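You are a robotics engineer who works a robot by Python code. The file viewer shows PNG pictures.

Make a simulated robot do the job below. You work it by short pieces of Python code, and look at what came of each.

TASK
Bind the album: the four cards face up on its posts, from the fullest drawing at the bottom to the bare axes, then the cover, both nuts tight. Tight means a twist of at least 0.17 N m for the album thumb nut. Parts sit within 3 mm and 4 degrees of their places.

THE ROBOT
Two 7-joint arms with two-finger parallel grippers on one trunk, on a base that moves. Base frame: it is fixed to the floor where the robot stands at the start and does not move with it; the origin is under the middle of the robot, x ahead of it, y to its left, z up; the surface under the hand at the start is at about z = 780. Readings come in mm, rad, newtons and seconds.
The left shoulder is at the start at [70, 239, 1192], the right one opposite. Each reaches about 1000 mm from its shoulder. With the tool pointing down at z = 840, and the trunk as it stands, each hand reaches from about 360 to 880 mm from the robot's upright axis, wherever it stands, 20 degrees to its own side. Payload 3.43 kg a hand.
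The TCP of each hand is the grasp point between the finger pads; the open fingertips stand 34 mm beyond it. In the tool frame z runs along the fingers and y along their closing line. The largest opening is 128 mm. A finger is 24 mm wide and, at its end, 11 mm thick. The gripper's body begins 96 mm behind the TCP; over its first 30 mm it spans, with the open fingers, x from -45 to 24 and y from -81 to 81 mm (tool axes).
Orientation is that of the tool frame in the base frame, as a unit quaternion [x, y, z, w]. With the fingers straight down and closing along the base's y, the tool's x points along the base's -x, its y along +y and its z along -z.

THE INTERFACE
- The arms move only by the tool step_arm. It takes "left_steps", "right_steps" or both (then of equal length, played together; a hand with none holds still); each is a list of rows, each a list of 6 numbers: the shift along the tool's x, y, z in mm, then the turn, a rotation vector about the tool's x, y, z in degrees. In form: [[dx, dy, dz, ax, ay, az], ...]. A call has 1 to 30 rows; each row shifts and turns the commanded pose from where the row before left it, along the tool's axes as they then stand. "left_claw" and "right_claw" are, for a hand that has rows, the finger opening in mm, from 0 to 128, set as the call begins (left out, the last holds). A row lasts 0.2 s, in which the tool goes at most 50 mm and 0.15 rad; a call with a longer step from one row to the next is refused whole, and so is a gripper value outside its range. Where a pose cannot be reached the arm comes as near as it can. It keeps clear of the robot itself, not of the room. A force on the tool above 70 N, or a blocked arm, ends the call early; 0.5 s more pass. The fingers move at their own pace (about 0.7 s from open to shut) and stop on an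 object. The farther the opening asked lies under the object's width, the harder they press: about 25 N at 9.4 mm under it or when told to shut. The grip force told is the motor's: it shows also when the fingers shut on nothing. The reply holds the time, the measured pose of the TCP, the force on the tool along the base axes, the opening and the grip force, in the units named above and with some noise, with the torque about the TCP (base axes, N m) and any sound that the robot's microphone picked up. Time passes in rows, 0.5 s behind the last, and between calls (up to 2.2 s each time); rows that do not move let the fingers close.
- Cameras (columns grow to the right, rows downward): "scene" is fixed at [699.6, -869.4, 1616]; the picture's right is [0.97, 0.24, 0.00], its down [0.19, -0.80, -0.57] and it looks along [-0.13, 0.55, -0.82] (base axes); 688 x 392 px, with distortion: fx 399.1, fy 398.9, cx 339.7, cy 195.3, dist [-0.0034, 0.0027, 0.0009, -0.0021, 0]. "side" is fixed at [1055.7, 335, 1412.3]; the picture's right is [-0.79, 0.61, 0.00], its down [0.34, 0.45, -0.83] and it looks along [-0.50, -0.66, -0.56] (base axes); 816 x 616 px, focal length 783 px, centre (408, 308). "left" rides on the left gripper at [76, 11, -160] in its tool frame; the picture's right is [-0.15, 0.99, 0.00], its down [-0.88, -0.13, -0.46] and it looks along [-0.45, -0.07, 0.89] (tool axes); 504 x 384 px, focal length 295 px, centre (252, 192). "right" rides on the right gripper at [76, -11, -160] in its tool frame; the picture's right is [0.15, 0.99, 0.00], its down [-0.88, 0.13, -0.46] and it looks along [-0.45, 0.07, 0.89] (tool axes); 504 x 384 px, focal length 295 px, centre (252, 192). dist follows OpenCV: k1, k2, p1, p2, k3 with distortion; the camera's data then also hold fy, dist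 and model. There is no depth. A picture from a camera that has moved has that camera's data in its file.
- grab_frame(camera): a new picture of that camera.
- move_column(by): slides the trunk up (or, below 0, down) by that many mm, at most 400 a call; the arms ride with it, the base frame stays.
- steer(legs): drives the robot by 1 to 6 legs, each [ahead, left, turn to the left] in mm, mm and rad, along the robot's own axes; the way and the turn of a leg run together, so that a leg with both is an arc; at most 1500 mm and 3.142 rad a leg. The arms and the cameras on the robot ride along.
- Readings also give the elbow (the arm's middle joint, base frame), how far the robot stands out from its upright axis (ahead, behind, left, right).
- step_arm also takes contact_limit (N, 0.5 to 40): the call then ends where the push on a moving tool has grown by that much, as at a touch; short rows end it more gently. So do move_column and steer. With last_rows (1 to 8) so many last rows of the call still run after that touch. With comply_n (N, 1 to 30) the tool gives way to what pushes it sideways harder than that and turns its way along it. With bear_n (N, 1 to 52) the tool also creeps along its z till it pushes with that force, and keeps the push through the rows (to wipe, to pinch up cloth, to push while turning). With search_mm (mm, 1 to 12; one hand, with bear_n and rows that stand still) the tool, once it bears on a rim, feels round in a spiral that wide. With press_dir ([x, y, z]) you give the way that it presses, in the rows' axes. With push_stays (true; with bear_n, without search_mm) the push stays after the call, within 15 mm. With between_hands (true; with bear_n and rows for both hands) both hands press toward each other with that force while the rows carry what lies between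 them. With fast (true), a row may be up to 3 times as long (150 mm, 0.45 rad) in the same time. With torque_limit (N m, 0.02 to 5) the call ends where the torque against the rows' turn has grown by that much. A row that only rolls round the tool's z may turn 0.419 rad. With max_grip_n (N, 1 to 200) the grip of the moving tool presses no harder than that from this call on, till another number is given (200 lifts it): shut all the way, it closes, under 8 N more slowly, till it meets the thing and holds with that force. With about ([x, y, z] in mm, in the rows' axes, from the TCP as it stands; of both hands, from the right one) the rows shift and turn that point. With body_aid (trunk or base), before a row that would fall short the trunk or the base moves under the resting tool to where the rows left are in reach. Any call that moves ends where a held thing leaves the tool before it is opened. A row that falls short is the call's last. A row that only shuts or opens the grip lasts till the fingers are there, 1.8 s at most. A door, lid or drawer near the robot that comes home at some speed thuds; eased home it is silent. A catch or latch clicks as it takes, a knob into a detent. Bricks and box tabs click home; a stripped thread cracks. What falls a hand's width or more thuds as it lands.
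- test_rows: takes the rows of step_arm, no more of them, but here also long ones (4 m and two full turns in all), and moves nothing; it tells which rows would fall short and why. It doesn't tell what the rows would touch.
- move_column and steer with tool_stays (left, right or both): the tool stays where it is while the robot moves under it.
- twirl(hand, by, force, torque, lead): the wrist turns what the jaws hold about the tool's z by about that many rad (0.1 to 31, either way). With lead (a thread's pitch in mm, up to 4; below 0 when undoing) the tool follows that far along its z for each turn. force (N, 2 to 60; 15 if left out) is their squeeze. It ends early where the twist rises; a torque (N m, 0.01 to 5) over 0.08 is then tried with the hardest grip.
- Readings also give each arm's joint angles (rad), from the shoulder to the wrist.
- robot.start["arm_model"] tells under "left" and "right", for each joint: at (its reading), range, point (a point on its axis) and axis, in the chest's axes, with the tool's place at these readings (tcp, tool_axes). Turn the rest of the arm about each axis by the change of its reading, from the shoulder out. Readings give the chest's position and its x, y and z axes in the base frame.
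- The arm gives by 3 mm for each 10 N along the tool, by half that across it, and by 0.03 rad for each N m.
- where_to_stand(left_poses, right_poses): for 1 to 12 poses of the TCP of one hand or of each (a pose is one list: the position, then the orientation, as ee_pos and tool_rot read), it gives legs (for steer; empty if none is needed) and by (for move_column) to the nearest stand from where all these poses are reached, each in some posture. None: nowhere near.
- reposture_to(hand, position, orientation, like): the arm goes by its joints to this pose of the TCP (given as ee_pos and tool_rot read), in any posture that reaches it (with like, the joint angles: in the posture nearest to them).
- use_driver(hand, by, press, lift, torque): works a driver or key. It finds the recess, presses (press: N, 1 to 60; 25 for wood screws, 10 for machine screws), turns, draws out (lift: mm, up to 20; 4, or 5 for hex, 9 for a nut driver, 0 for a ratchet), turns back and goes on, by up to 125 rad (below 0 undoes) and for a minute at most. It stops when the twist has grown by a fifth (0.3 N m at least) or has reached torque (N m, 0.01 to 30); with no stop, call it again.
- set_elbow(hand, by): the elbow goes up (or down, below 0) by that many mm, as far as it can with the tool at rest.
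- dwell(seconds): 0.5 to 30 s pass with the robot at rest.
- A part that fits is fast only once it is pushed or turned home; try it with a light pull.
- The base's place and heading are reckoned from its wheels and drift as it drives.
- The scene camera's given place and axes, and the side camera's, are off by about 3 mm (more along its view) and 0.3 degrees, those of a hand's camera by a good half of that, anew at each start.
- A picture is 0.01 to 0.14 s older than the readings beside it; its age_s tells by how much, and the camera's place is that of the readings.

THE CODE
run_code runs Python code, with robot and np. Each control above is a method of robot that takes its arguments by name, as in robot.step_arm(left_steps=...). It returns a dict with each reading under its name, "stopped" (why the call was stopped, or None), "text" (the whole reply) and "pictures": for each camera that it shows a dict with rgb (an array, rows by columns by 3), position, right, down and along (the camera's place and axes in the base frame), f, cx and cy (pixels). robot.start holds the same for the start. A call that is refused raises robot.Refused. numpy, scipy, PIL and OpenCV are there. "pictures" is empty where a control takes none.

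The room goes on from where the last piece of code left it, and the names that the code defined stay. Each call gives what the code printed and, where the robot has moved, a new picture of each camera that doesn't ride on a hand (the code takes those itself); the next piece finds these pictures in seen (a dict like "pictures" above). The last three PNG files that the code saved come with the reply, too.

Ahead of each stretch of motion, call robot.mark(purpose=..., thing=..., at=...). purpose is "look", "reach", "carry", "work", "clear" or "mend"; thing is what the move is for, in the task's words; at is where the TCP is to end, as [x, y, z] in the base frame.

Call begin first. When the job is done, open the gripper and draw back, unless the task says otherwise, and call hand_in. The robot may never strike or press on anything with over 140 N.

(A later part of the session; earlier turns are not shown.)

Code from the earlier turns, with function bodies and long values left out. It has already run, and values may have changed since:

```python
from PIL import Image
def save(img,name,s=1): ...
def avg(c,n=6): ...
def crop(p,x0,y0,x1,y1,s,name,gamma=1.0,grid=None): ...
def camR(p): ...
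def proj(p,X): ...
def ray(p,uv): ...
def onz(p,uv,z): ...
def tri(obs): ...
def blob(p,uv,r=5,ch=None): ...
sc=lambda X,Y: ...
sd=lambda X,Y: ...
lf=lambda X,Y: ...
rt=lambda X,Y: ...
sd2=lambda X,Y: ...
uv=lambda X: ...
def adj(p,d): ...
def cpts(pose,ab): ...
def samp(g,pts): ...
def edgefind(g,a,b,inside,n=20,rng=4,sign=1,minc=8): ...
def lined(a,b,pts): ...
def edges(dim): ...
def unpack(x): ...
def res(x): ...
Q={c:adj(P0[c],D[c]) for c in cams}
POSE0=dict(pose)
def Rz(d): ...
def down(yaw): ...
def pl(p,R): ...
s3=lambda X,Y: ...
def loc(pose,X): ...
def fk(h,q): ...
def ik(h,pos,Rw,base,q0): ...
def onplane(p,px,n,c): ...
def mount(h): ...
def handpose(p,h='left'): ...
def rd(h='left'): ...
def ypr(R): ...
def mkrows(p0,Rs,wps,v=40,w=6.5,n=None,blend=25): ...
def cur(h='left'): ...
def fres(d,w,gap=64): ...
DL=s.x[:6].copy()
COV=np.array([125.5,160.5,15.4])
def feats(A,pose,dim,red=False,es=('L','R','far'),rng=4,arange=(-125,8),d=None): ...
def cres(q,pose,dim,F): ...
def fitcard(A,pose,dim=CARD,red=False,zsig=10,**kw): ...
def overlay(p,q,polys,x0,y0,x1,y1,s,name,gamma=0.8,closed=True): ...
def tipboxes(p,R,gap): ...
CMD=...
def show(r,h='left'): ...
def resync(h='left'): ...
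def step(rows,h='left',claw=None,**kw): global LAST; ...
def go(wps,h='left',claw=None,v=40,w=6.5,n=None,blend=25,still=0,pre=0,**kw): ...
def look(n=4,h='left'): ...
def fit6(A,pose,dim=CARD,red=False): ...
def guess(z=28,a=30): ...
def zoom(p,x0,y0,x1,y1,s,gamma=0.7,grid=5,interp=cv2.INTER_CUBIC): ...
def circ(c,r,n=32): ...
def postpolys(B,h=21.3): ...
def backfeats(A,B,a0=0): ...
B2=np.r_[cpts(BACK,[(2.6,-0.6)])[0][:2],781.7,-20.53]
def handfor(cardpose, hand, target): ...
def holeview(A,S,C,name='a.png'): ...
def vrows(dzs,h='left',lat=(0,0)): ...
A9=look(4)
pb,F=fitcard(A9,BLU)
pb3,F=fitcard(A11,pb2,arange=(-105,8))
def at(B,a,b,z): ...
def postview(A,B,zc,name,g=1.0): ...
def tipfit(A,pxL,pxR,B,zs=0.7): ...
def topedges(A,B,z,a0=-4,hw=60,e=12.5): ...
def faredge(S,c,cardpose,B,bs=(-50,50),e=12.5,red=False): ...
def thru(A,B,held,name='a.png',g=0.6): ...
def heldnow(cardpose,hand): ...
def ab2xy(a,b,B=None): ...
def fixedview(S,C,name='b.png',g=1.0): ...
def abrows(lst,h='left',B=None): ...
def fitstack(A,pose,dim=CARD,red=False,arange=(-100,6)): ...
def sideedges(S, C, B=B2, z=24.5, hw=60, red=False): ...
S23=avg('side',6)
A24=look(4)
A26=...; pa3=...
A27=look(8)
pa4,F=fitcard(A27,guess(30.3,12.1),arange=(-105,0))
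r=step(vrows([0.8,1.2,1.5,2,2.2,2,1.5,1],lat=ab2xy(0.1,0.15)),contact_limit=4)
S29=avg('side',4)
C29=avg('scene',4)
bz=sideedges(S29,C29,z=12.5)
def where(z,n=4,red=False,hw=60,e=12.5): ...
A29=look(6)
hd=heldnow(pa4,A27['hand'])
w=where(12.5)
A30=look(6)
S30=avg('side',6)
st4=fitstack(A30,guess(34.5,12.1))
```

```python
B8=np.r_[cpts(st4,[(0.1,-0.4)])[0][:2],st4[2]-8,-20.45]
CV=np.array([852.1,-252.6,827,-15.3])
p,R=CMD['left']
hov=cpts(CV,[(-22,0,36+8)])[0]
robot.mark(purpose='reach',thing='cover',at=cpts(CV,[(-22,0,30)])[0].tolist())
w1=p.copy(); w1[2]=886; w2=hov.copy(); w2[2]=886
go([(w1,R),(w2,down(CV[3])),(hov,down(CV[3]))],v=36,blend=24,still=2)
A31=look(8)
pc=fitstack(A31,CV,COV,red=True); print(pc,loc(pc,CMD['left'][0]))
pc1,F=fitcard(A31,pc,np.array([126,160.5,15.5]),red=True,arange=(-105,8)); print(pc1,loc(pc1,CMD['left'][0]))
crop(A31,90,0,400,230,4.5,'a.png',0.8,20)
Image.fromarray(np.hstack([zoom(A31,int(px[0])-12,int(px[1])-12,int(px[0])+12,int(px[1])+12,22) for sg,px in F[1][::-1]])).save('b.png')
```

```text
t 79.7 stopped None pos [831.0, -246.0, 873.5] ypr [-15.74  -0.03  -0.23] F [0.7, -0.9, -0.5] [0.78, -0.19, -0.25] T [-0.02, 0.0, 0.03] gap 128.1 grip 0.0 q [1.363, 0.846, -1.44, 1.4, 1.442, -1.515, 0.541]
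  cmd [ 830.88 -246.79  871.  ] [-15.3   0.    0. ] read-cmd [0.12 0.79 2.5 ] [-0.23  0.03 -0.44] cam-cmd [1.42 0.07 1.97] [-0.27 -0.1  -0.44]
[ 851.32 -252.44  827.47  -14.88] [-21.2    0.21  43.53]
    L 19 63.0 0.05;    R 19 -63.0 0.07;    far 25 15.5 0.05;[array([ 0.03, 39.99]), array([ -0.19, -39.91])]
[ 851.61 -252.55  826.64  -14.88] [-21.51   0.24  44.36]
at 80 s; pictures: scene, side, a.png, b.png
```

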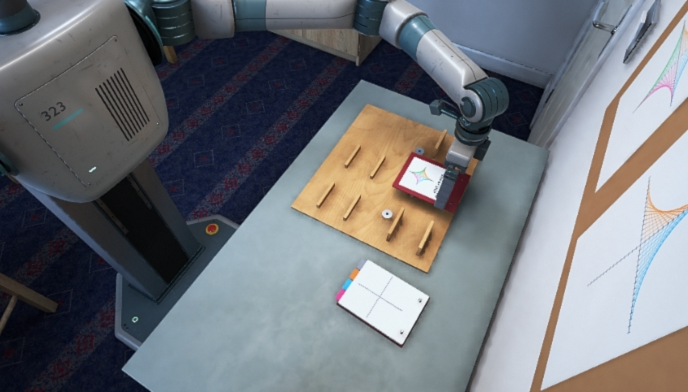

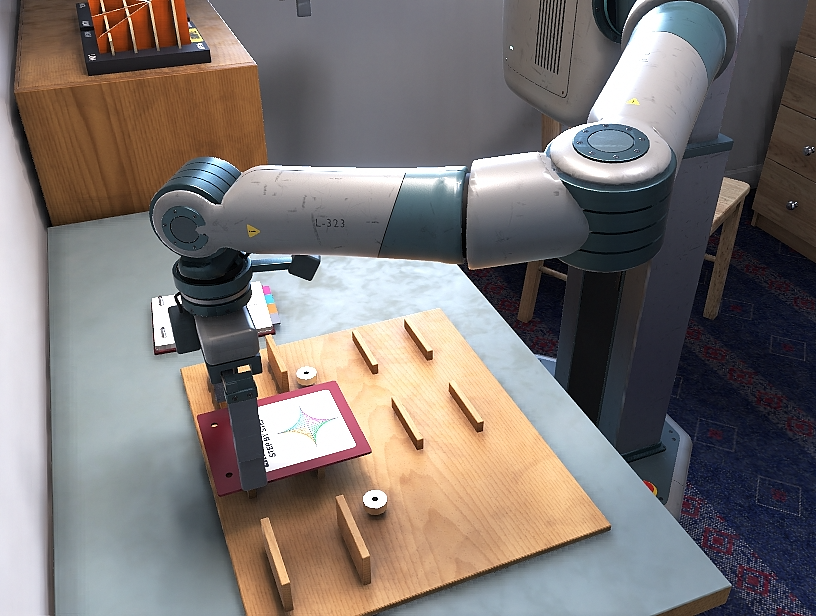

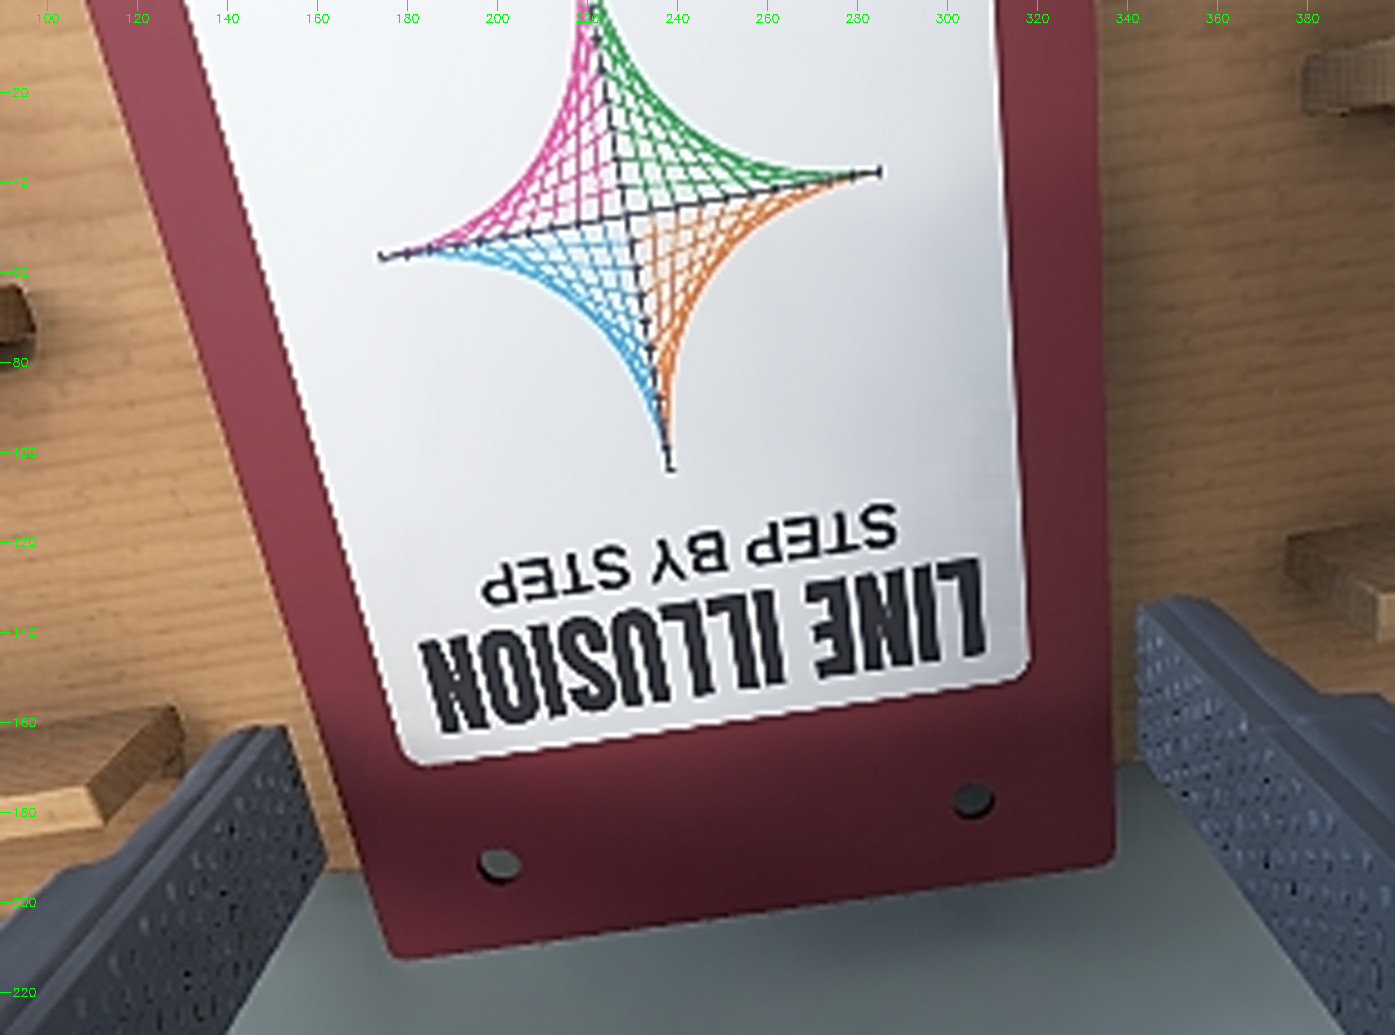

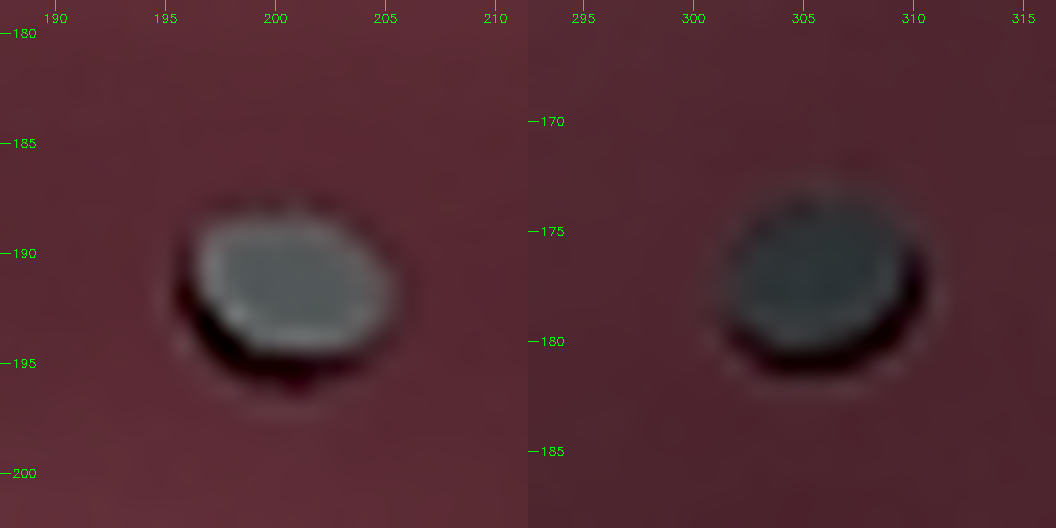

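```python
COV=np.array([126,160.5,15.5])
go([(cpts(pc1,[(-21.5,0.1,37.5)])[0],down(pc1[3]))],v=5,still=1)
A32=look(4); pc2=fitstack(A32,pc1,COV,red=True,arange=(-105,-45)); l=loc(pc2,CMD['left'][0]); print(pc2,l)
if abs(l[1]-0.1)<0.6:
    go([(cpts(pc2,[(l[0],0.1,30)])[0],CMD['left'][1])],v=3,still=1,contact_limit=2.5)
    A33=look(4); pc3=fitstack(A33,pc2,COV,red=True,arange=(-105,-45)); l=loc(pc3,CMD['left'][0]); print(pc3,l)
    crop(A33,90,0,400,230,4.5,'a.png',0.8,20)
```

```text
t 80.8 stopped None pos [832.5, -247.1, 864.9] ypr [-15.29  -0.14  -0.21] F [-0.5, 0.0, -0.4] None T [-0.04, -0.01, -0.03] gap 128.1 grip 0.1 q [1.353, 0.843, -1.442, 1.396, 1.435, -1.506, 0.55]
  cmd [ 830.86 -246.93  864.14] [-14.88   0.     0.  ] read-cmd [ 1.64 -0.17  0.76] [-0.24 -0.08 -0.41] cam-cmd [0.27 0.08 2.16] [-0.1  -0.04 -0.28]
[ 851.8  -252.43  826.68  -14.95] [-21.65  -0.09  37.46]
t 82.1 stopped None pos [831.6, -247.1, 857.5] ypr [-15.29  -0.14  -0.21] F [-1.0, -0.3, 0.0] None T [-0.01, -0.01, 0.0] gap 128.1 grip 0.1 q [1.342, 0.841, -1.442, 1.391, 1.429, -1.496, 0.548]
  cmd [ 830.91 -246.75  856.68] [-14.88   0.     0.  ] read-cmd [ 0.69 -0.35  0.82] [-0.24 -0.08 -0.41] cam-cmd [1.8  0.19 1.17] [-0.21 -0.03 -0.29]
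[ 851.82 -252.25  826.42  -14.89] [-21.63  -0.06  30.26]
at 82 s; pictures: scene, side, a.png
```

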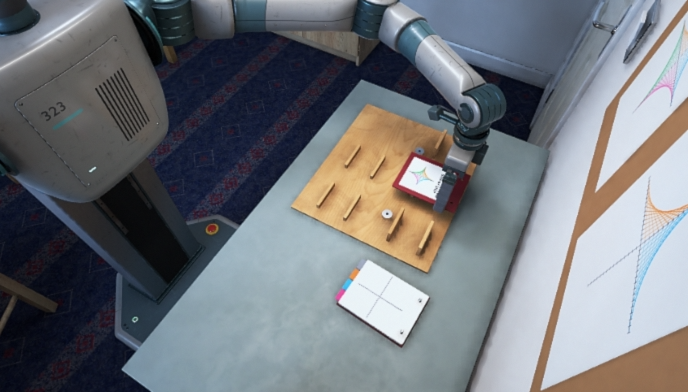

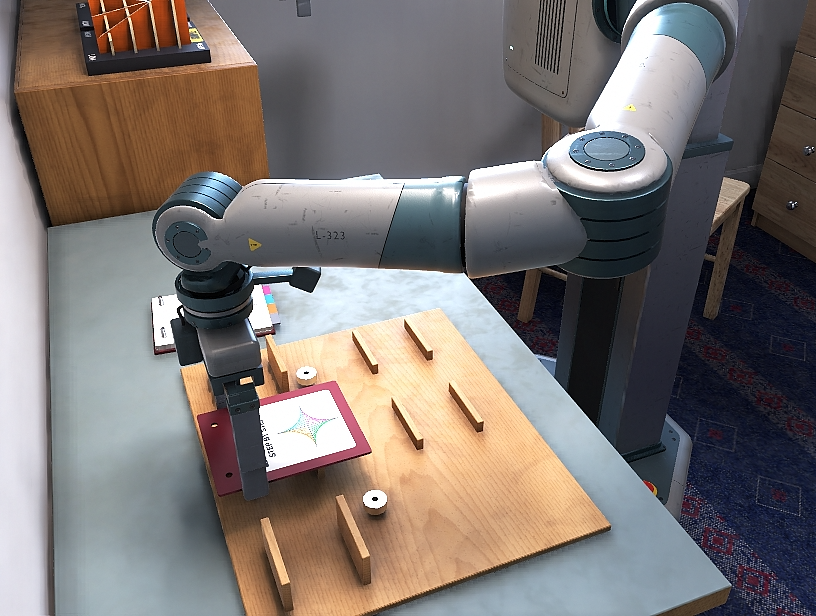

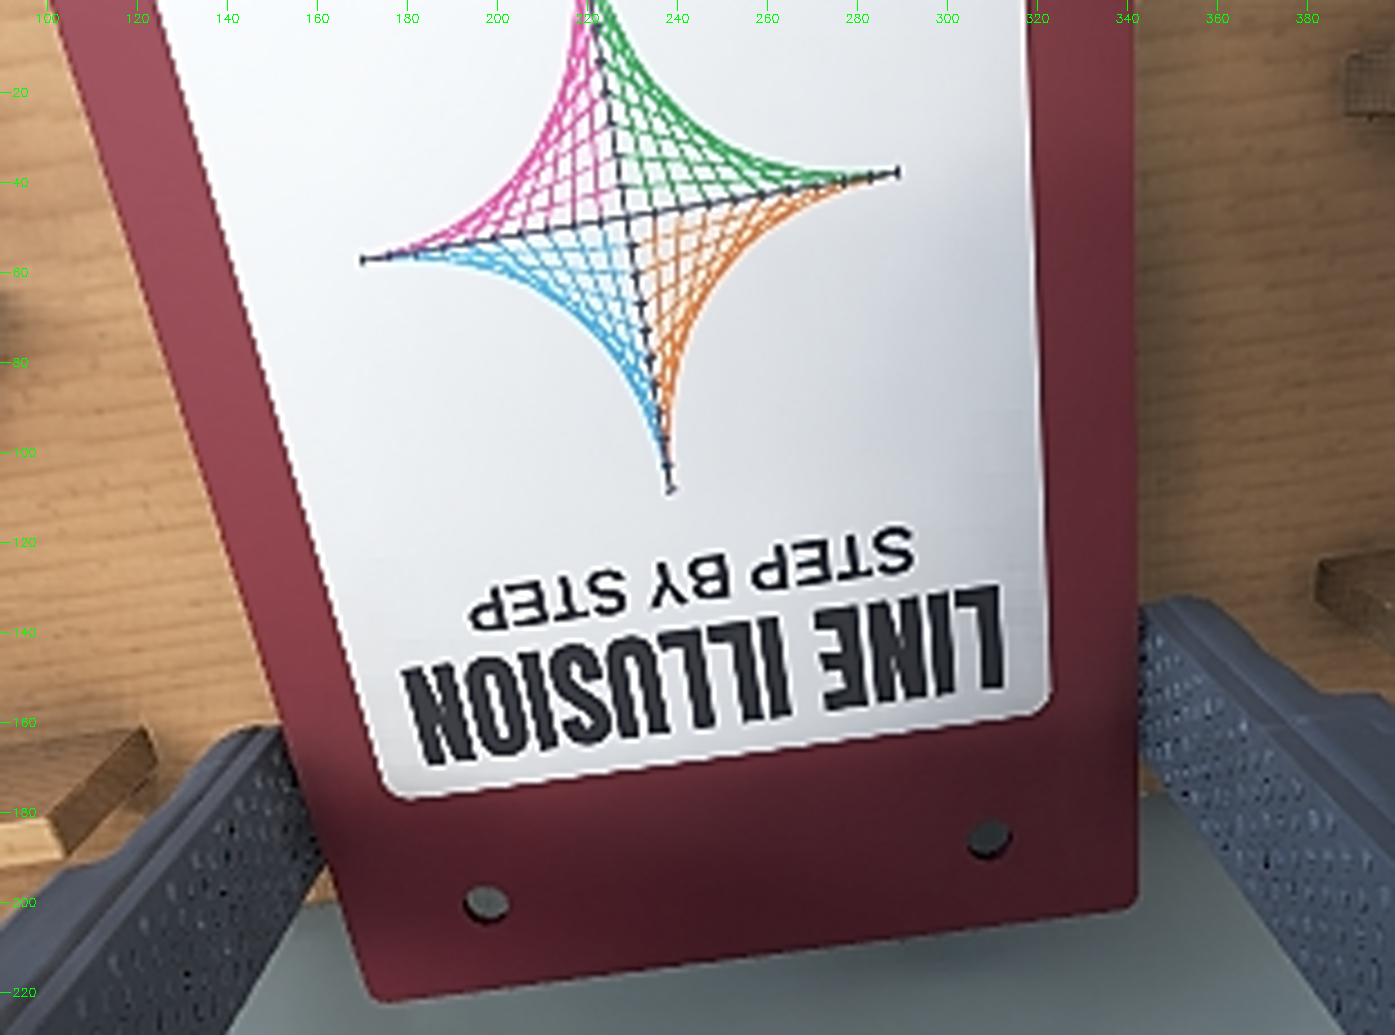

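```python
r=step([[0.]*6],claw=0,max_grip_n=20)
A34=look(4); pc4=fitstack(A34,pc3,COV,red=True,arange=(-105,-45)); l=loc(pc4,CMD['left'][0]); print(pc4,l)
assert 123<r['left_finger_gap']<126.5 and r['left_gripper_force']>8
via,vR=handfor(pc4,A34['hand'],at(B8,-29,0,32))
robot.mark(purpose='carry',thing='cover',at=handfor(pc4,A34['hand'],at(B8,0,0,11))[0].tolist())
p,R=CMD['left']
w1=p.copy(); w1[2]=886
w2=via.copy(); w2[2]=882
go([(w1,R),(w2,vR),(via,vR)],v=34,blend=22,still=2)
A35=look(8); S35=avg('side',4); C35=avg('scene',4)
pc5=fitstack(A35,heldnow(pc4,A34['hand']),COV,red=True,arange=(-105,-45)); print(pc5,loc(pc5,CMD['left'][0])); print(heldnow(pc4,A34['hand']))
postview(A35,B8,8,'b.png')
topedges(A35,B8,8,a0=3)
print('held',faredge(S35,'side',pc5,B8,(-20,52),15.5,True),faredge(C35,'scene',pc5,B8,(-52,-10),15.5,True))
crop(A35,140,160,370,260,6,'a.png',0.9,20)
```

```text
t 83.2 stopped None pos [831.1, -247.1, 857.8] ypr [-15.29  -0.02  -0.11] F [-0.6, -0.9, 0.7] [0.48, 0.45, 0.61] T [-0.02, -0.05, 0.04] gap 125.1 grip 19.4 q [1.342, 0.84, -1.442, 1.389, 1.429, -1.497, 0.548]
  cmd [ 830.91 -246.75  856.68] [-14.88   0.     0.  ] read-cmd [ 0.19 -0.35  1.12] [-0.11  0.01 -0.41] cam-cmd [ 1.35 -0.39  1.88] [-0.23 -0.03 -0.38]
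[ 851.91 -252.36  826.61  -14.89] [-21.74   0.02  30.07]
t 86.5 stopped None pos [741.4, -552.9, 845.9] ypr [-20.62  -0.06  -0.34] F [-0.3, -0.8, 0.5] [0.45, -0.18, -0.64] T [0.02, -0.01, 0.02] gap 125.1 grip 19.2 q [1.354, 0.332, -1.503, 1.388, 1.368, -1.522, 0.96]
  cmd [ 742.67 -552.89  842.69] [-20.44   0.     0.  ] read-cmd [-1.27 -0.01  3.21] [-0.34  0.06 -0.18] cam-cmd [0.11 0.53 2.09] [-0.34  0.04 -0.18]
[ 762.97 -560.51  812.62  -20.46] [-21.68   0.04  30.07]
[ 763.03 -560.5   812.61  -20.45]
tips predicted L,R [[309.0478106521683, 213.41552320466582], [208.0038732996147, 226.1277964589959]]
6 [('L', 62.33), ('R', -58.42), ('far', 13.71), ('far', 13.87)]
8 [('L', 61.86), ('R', -57.74), ('far', 12.4), ('far', 12.55)]
10 [('L', 61.39), ('R', -57.07), ('far', 11.09), ('far', 11.24)]
held (20, np.float64(0.51), np.float64(0.13)) (20, np.float64(-0.0), np.float64(0.1))
at 87 s; pictures: scene, side, b.png, a.png
```

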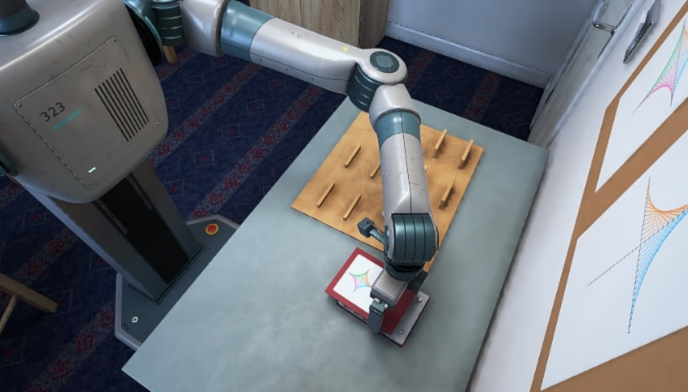

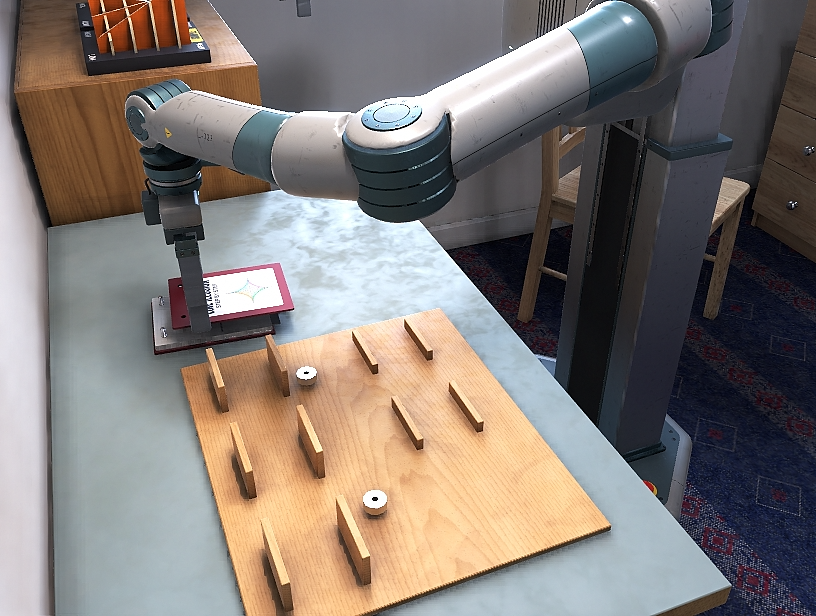

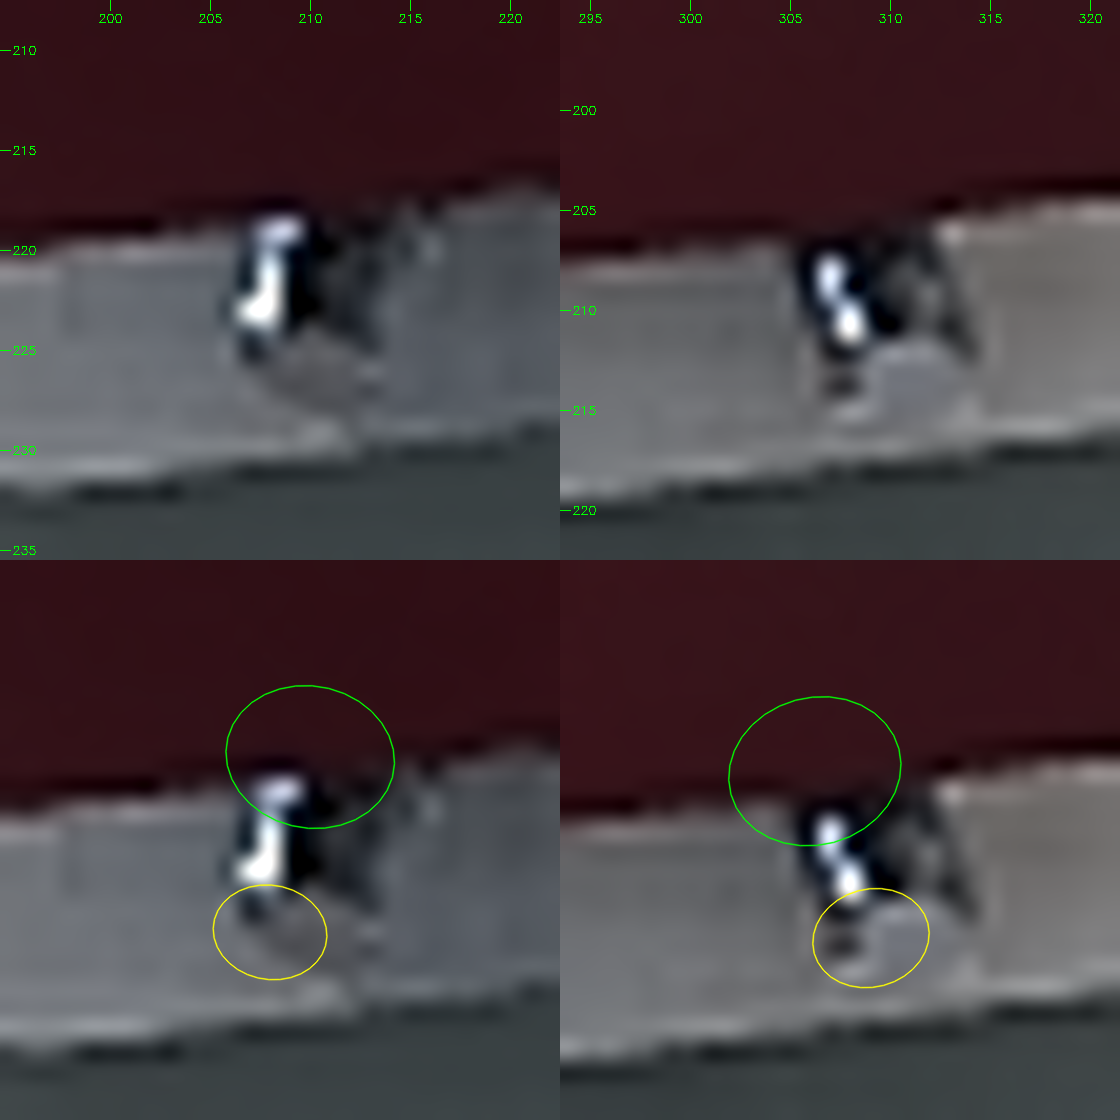

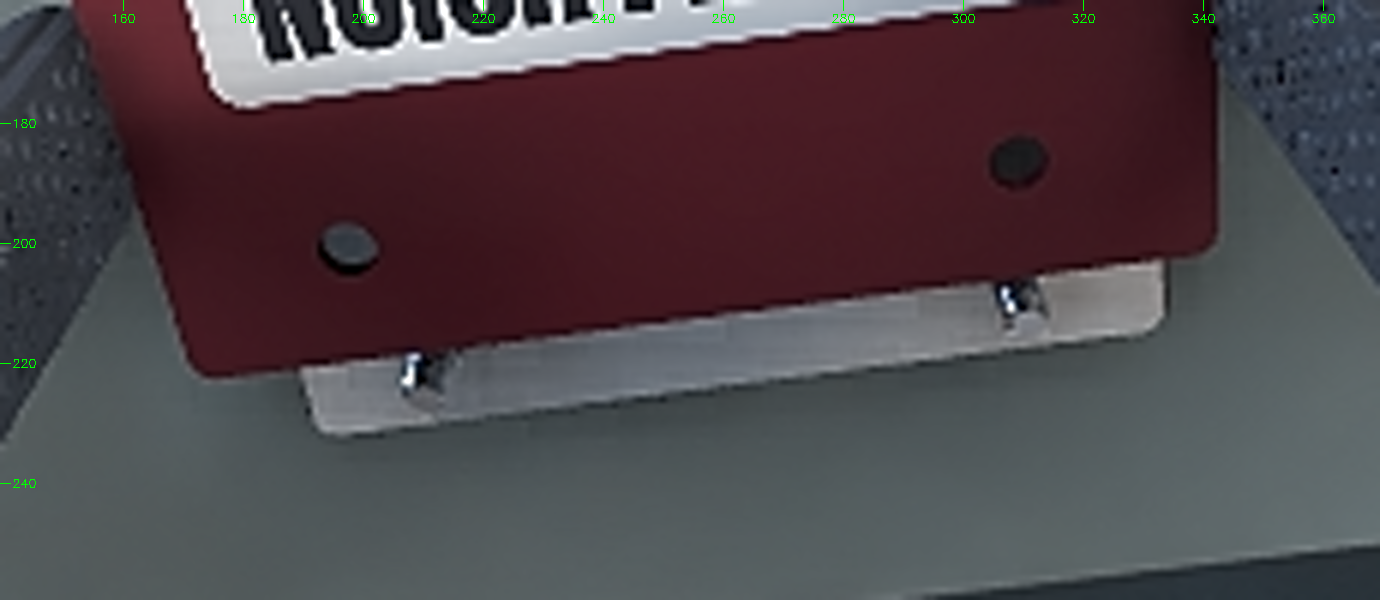

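```python
B9=tipfit(A35,(311.0,213.4),(210.1,226.1),B8-[0,0,0.3,0]); print(B9,loc(B8,B9[:3]))
hp,hR=handfor(pc5,A35['hand'],at(B9,0,0,25.5))
go([(hp+[0,0,4],hR),(hp,hR)],v=10,blend=4,still=1)
A36=look(8); S36=avg('side',6); C36=avg('scene',4)
hd=heldnow(pc5,A35['hand'])
thru(A36,np.r_[hd[:2],B9[2],hd[3]],hd)
print(faredge(S36,'side',at(B2,0,0,25.5),B2,(-20,52),15.5,True),faredge(C36,'scene',at(B2,0,0,25.5),B2,(-52,-10),15.5,True))
```

```text
[ 791.15 -569.33  780.28  -20.45] [ 0.43  1.56 -0.33]
t 88.1 stopped None pos [770.9, -561.6, 837.7] ypr [-20.87  -0.34   0.06] F [0.4, 0.0, -1.0] None T [0.0, 0.01, -0.04] gap 125.1 grip 19.6 q [1.353, 0.281, -1.497, 1.243, 1.361, -1.51, 0.866]
  cmd [ 770.85 -561.71  835.85] [-20.42   0.     0.  ] read-cmd [0.05 0.11 1.85] [-0.06 -0.34 -0.44] cam-cmd [ 0.12 -1.66  1.49] [-0.04 -0.27 -0.33]
(20, np.float64(1.57), np.float64(0.14)) (20, np.float64(1.14), np.float64(0.13))
at 88 s; pictures: scene, side, a.png
```

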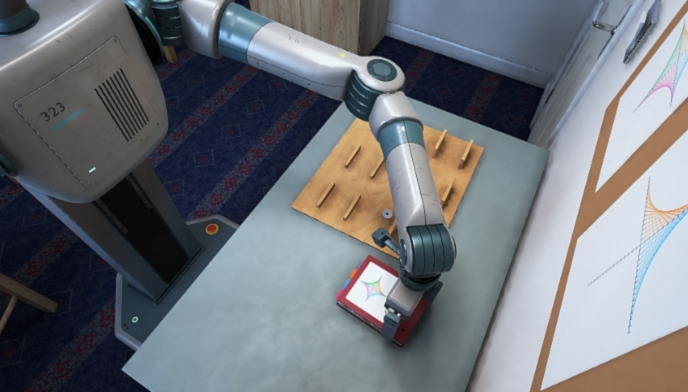

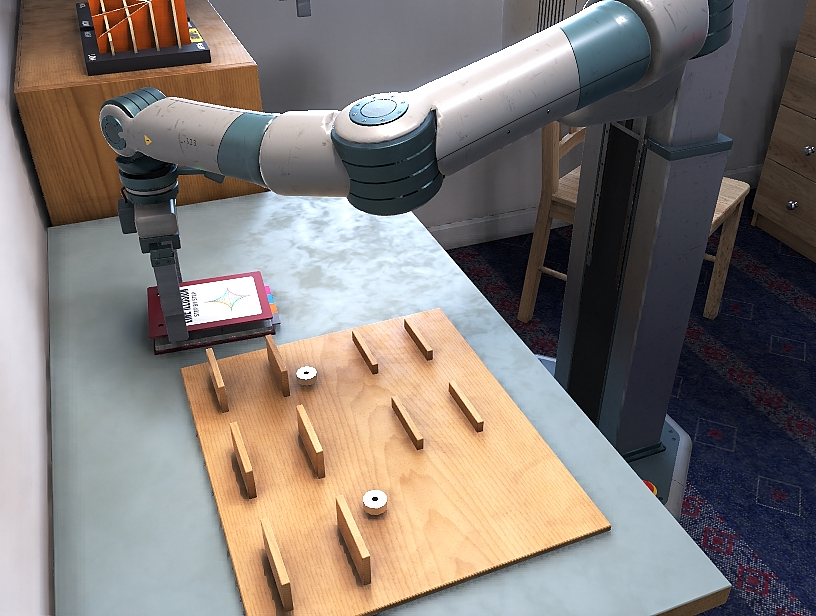

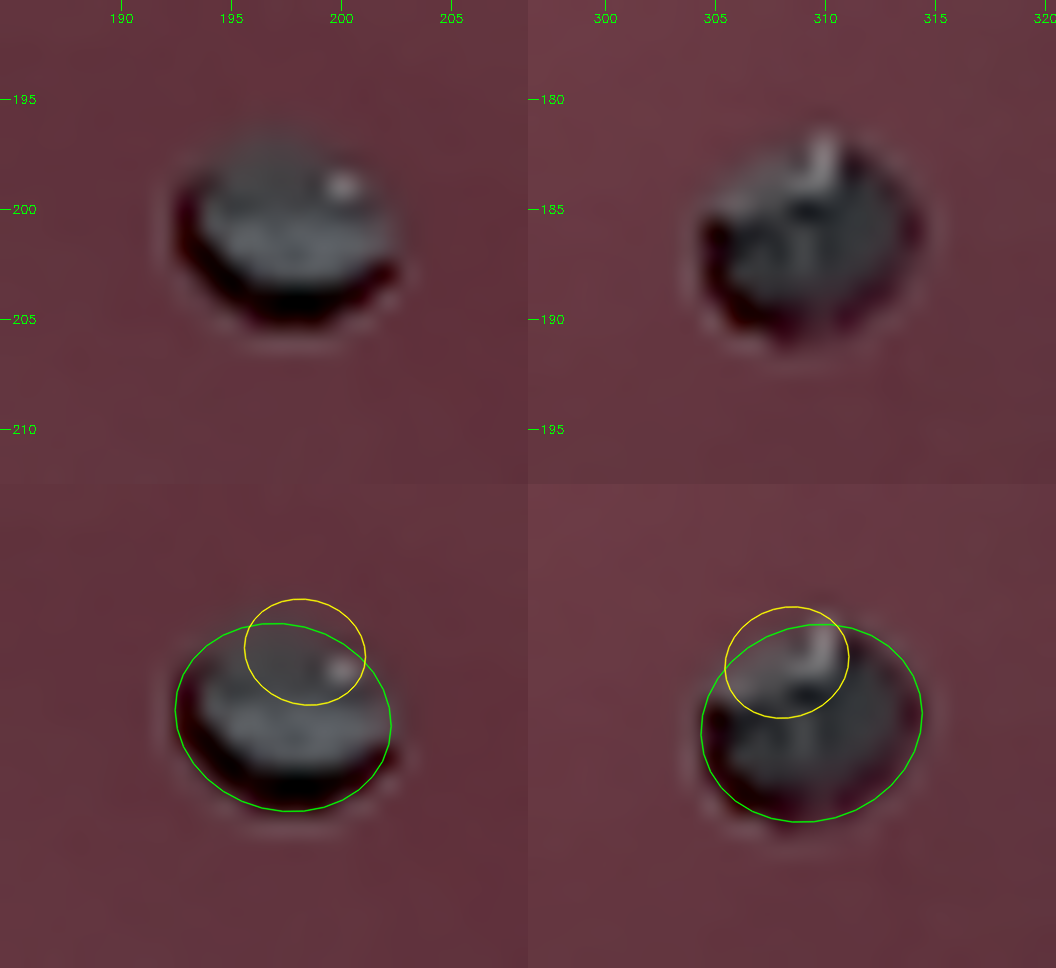

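```python
r=step(abrows([(-0.65,-0.75,-0.3,0.15)]+[(0,0,-d,0) for d in [0.9,1.2,1.5,2,2.2,2,1.7,1.3,1,0.8,0.5]]),contact_limit=4)
A37=look(4); S37=avg('side',6); C37=avg('scene',4)
crop(A37,140,150,370,250,6,'a.png',0.7,20)
fixedview(S37,C37,g=0.7)
```

```text
t 90.8 stopped None pos [770.9, -563.4, 822.6] ypr [-20.73  -0.13  -0.09] F [0.5, -0.2, 0.1] None T [-0.03, 0.08, -0.01] gap 125.1 grip 19.2 q [1.332, 0.276, -1.501, 1.229, 1.349, -1.492, 0.859]
  cmd [ 769.98 -562.19  820.45] [-20.27   0.     0.  ] read-cmd [ 0.92 -1.21  2.15] [-0.13 -0.09 -0.46] cam-cmd [-0.01 -0.61  3.59] [ 0.03 -0.13 -0.49]
at 91 s; pictures: scene, side, a.png, b.png
```

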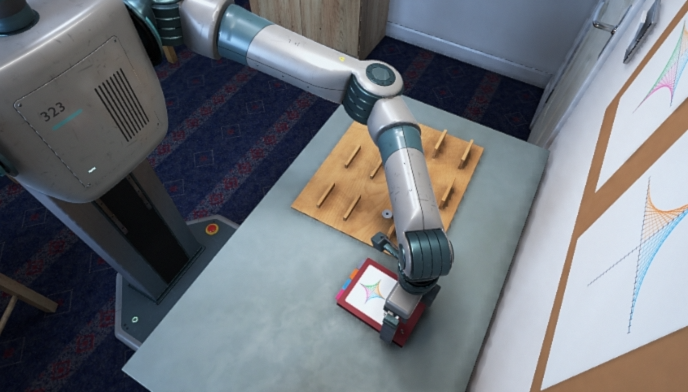

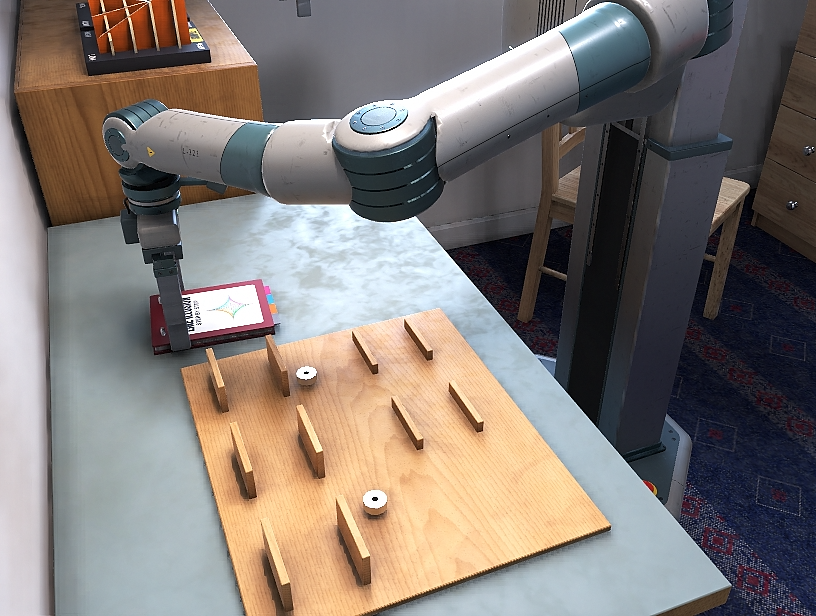

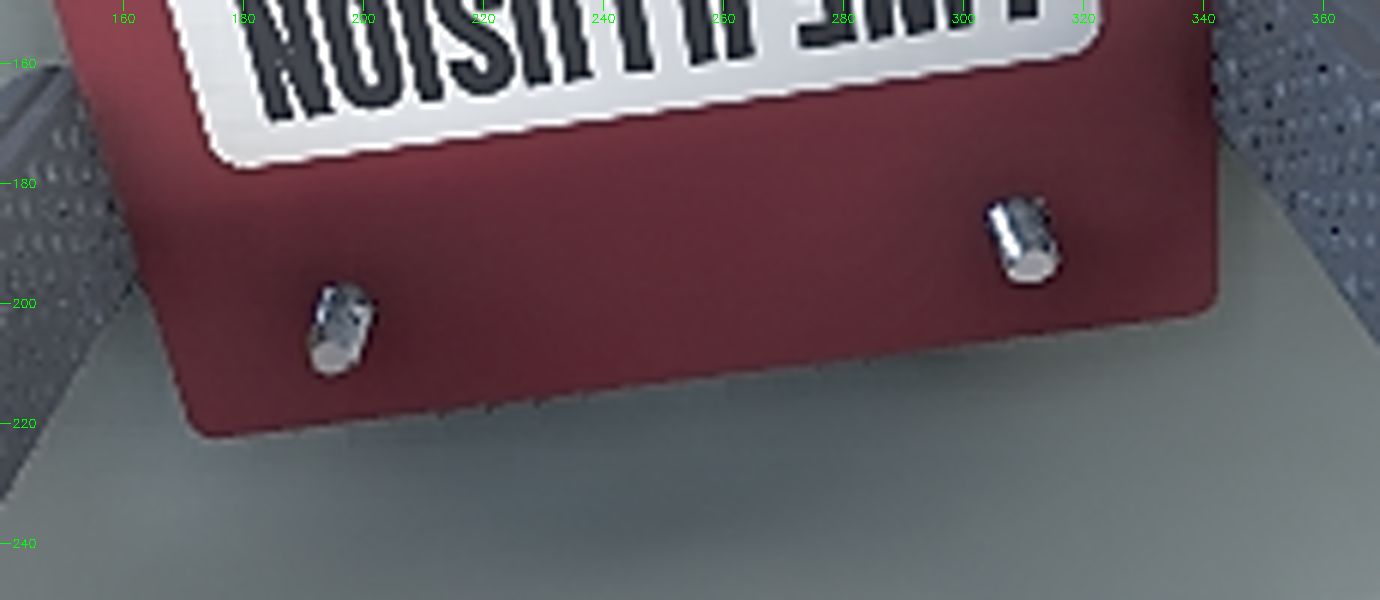

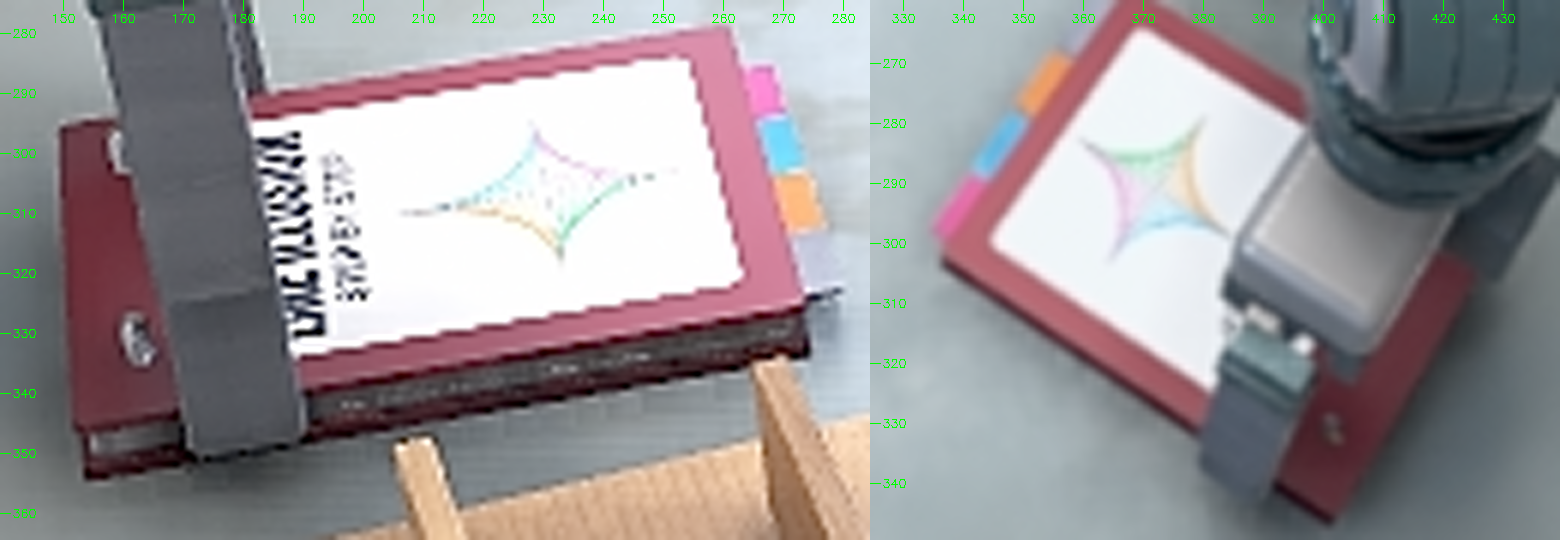

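```python
B10=tipfit(A37,(311.6,193.9),(195.0,208.9),B9); print(B10, heldnow(pc5,A35['hand']))
n1=blob(A26,(288,248),7); n1b=blob(A24,(285.5,235.3),6); n2=blob(A9,(377.7,231),6)
s1=blob(S37,(306.5,373),5); s2=blob(S37,(375,498.6),6)
off1=(pa3-POSE0['ax'])[:3]; off2=(pb3-POSE0['blu'])[:3]
def shifted(q,off): q=dict(q); q['position']=q['position']+off; return q
N1,e=tri([(adj(A26,DL),n1),(shifted(Q['side'],off1),s1)]); print(N1,e,uv(N1))
N2,e=tri([(adj(A9,DL),n2),(shifted(Q['side'],(pb-POSE0['blu'])[:3]),s2)]); print(N2,e,uv(N2))
pp=lambda N,r=13.5,h=12:[circ(N,r),circ(N,3.2),circ(N-[0,0,h],r)]
Image.fromarray(np.hstack([overlay(A26,adj(A26,DL),pp(N1),266,222,312,266,14,None),overlay(S37,shifted(Q['side'],(pb-POSE0['blu'])[:3]),pp(N2),352,480,398,524,14,None)])).save('a.png')
print(uv(onz(adj(A24,DL),(265,254),785)))
```

```text
[ 790.73 -570.16  779.45  -20.39] [ 790.3  -569.75  790.38  -20.3 ]
[ 697.48 -339.99  798.23] [array([ 0.3, -0.6]), array([-0.4, -0.2])] [ 762.5 -143.9  798.2]
[ 751.05 -120.46  799.99] [array([-0.2,  0.2]), array([0.2, 0.1])] [756.2  82.  800. ]
[ 790.1 -163.8  785. ]
at 91 s; pictures: a.png
```

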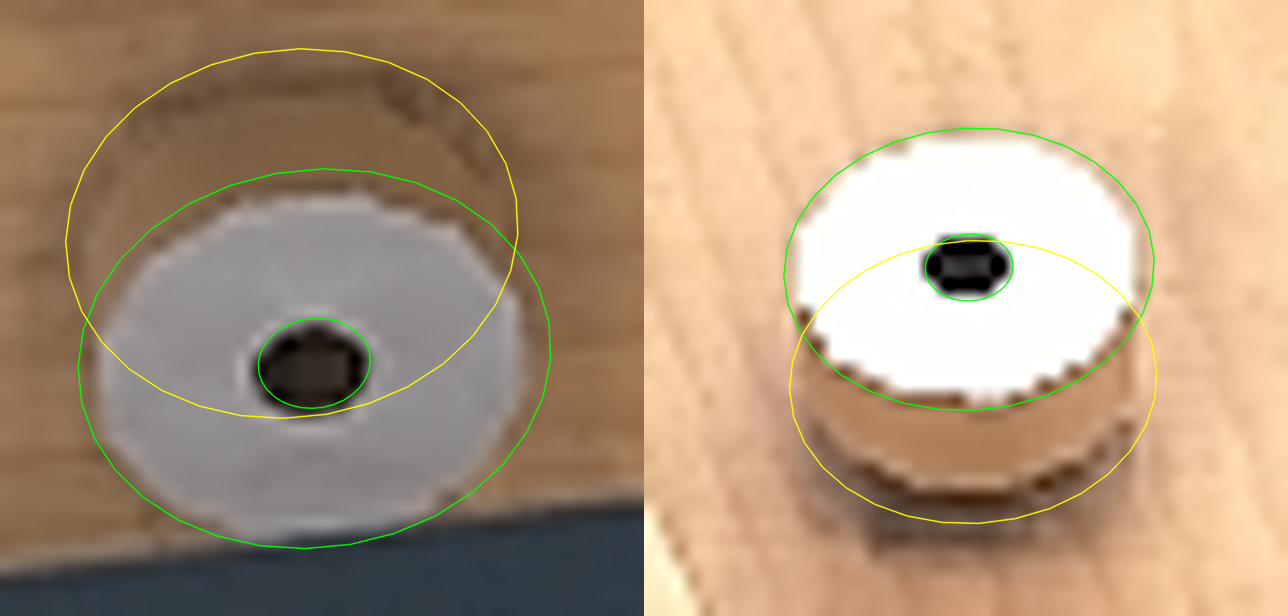

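```python
robot.mark(purpose='clear',thing='cover',at=(CMD['left'][0]+[0,0,16]).tolist())
r=step([[0.]*6],claw=128)
assert r['left_finger_gap']>127.3
step(vrows([-2,-4,-5,-5]))
p,R=CMD['left']
hov=N1+[0,0,43]
robot.mark(purpose='reach',thing='first album thumb nut',at=(N1+[0,0,27]).tolist())
w1=p.copy(); w1[2]=884; w2=hov.copy(); w2[2]=886
go([(w1,R),(w2,down(-18)),(hov,down(-18))],v=32,blend=22,still=2,claw=46)
A38=look(8); S38=avg('side',6); C38=avg('scene',6)
crop(A38,170,90,330,220,8,'a.png',0.7,10)
fixedview(S38,C38,g=0.7)
print(proj(adj(A38,DL),N1))
```

```text
t 91.4 stopped None pos [771.4, -563.7, 822.5] ypr [-20.28   0.02   0.11] F [-0.2, 0.3, 0.5] [0.26, 0.02, -0.07] T [0.01, 0.01, -0.01] gap 127.9 grip 0.1 q [1.332, 0.274, -1.499, 1.223, 1.349, -1.494, 0.864]
  cmd [ 769.98 -562.19  820.45] [-20.27   0.     0.  ] read-cmd [ 1.42 -1.51  2.05] [ 0.11 -0.02 -0.01] cam-cmd [ 0.84 -1.68  2.48] [-0.01 -0.02  0.06]
t 92.6 stopped None pos [769.8, -562.0, 838.9] ypr [-20.28  -0.09   0.13] F [0.4, 0.5, -0.2] None T [0.02, 0.0, 0.03] gap 127.9 grip 0.0 q [1.349, 0.281, -1.489, 1.243, 1.36, -1.517, 0.874]
  cmd [ 769.98 -562.19  836.45] [-20.27   0.     0.  ] read-cmd [-0.18  0.19  2.45] [ 0.09 -0.13 -0.01] cam-cmd [ 0.58 -0.67  3.3 ] [-0.02 -0.12  0.01]
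t 95.7 stopped None pos [698.6, -340.7, 842.9] ypr [-18.42  -0.11   0.02] F [-0.6, 0.0, 0.2] [-0.09, 0.08, 0.2] T [0.01, -0.01, -0.01] gap 47.9 grip 0.1 q [1.299, 0.833, -1.489, 1.859, 1.358, -1.506, 0.972]
  cmd [ 697.48 -339.99  841.23] [-18.   0.   0.] read-cmd [ 1.12 -0.71  1.67] [-0.02 -0.11 -0.42] cam-cmd [2.37 0.1  2.11] [-0.04 -0.09 -0.38]
[[248.27 158.79]]
at 96 s; pictures: scene, side, a.png, b.png
```

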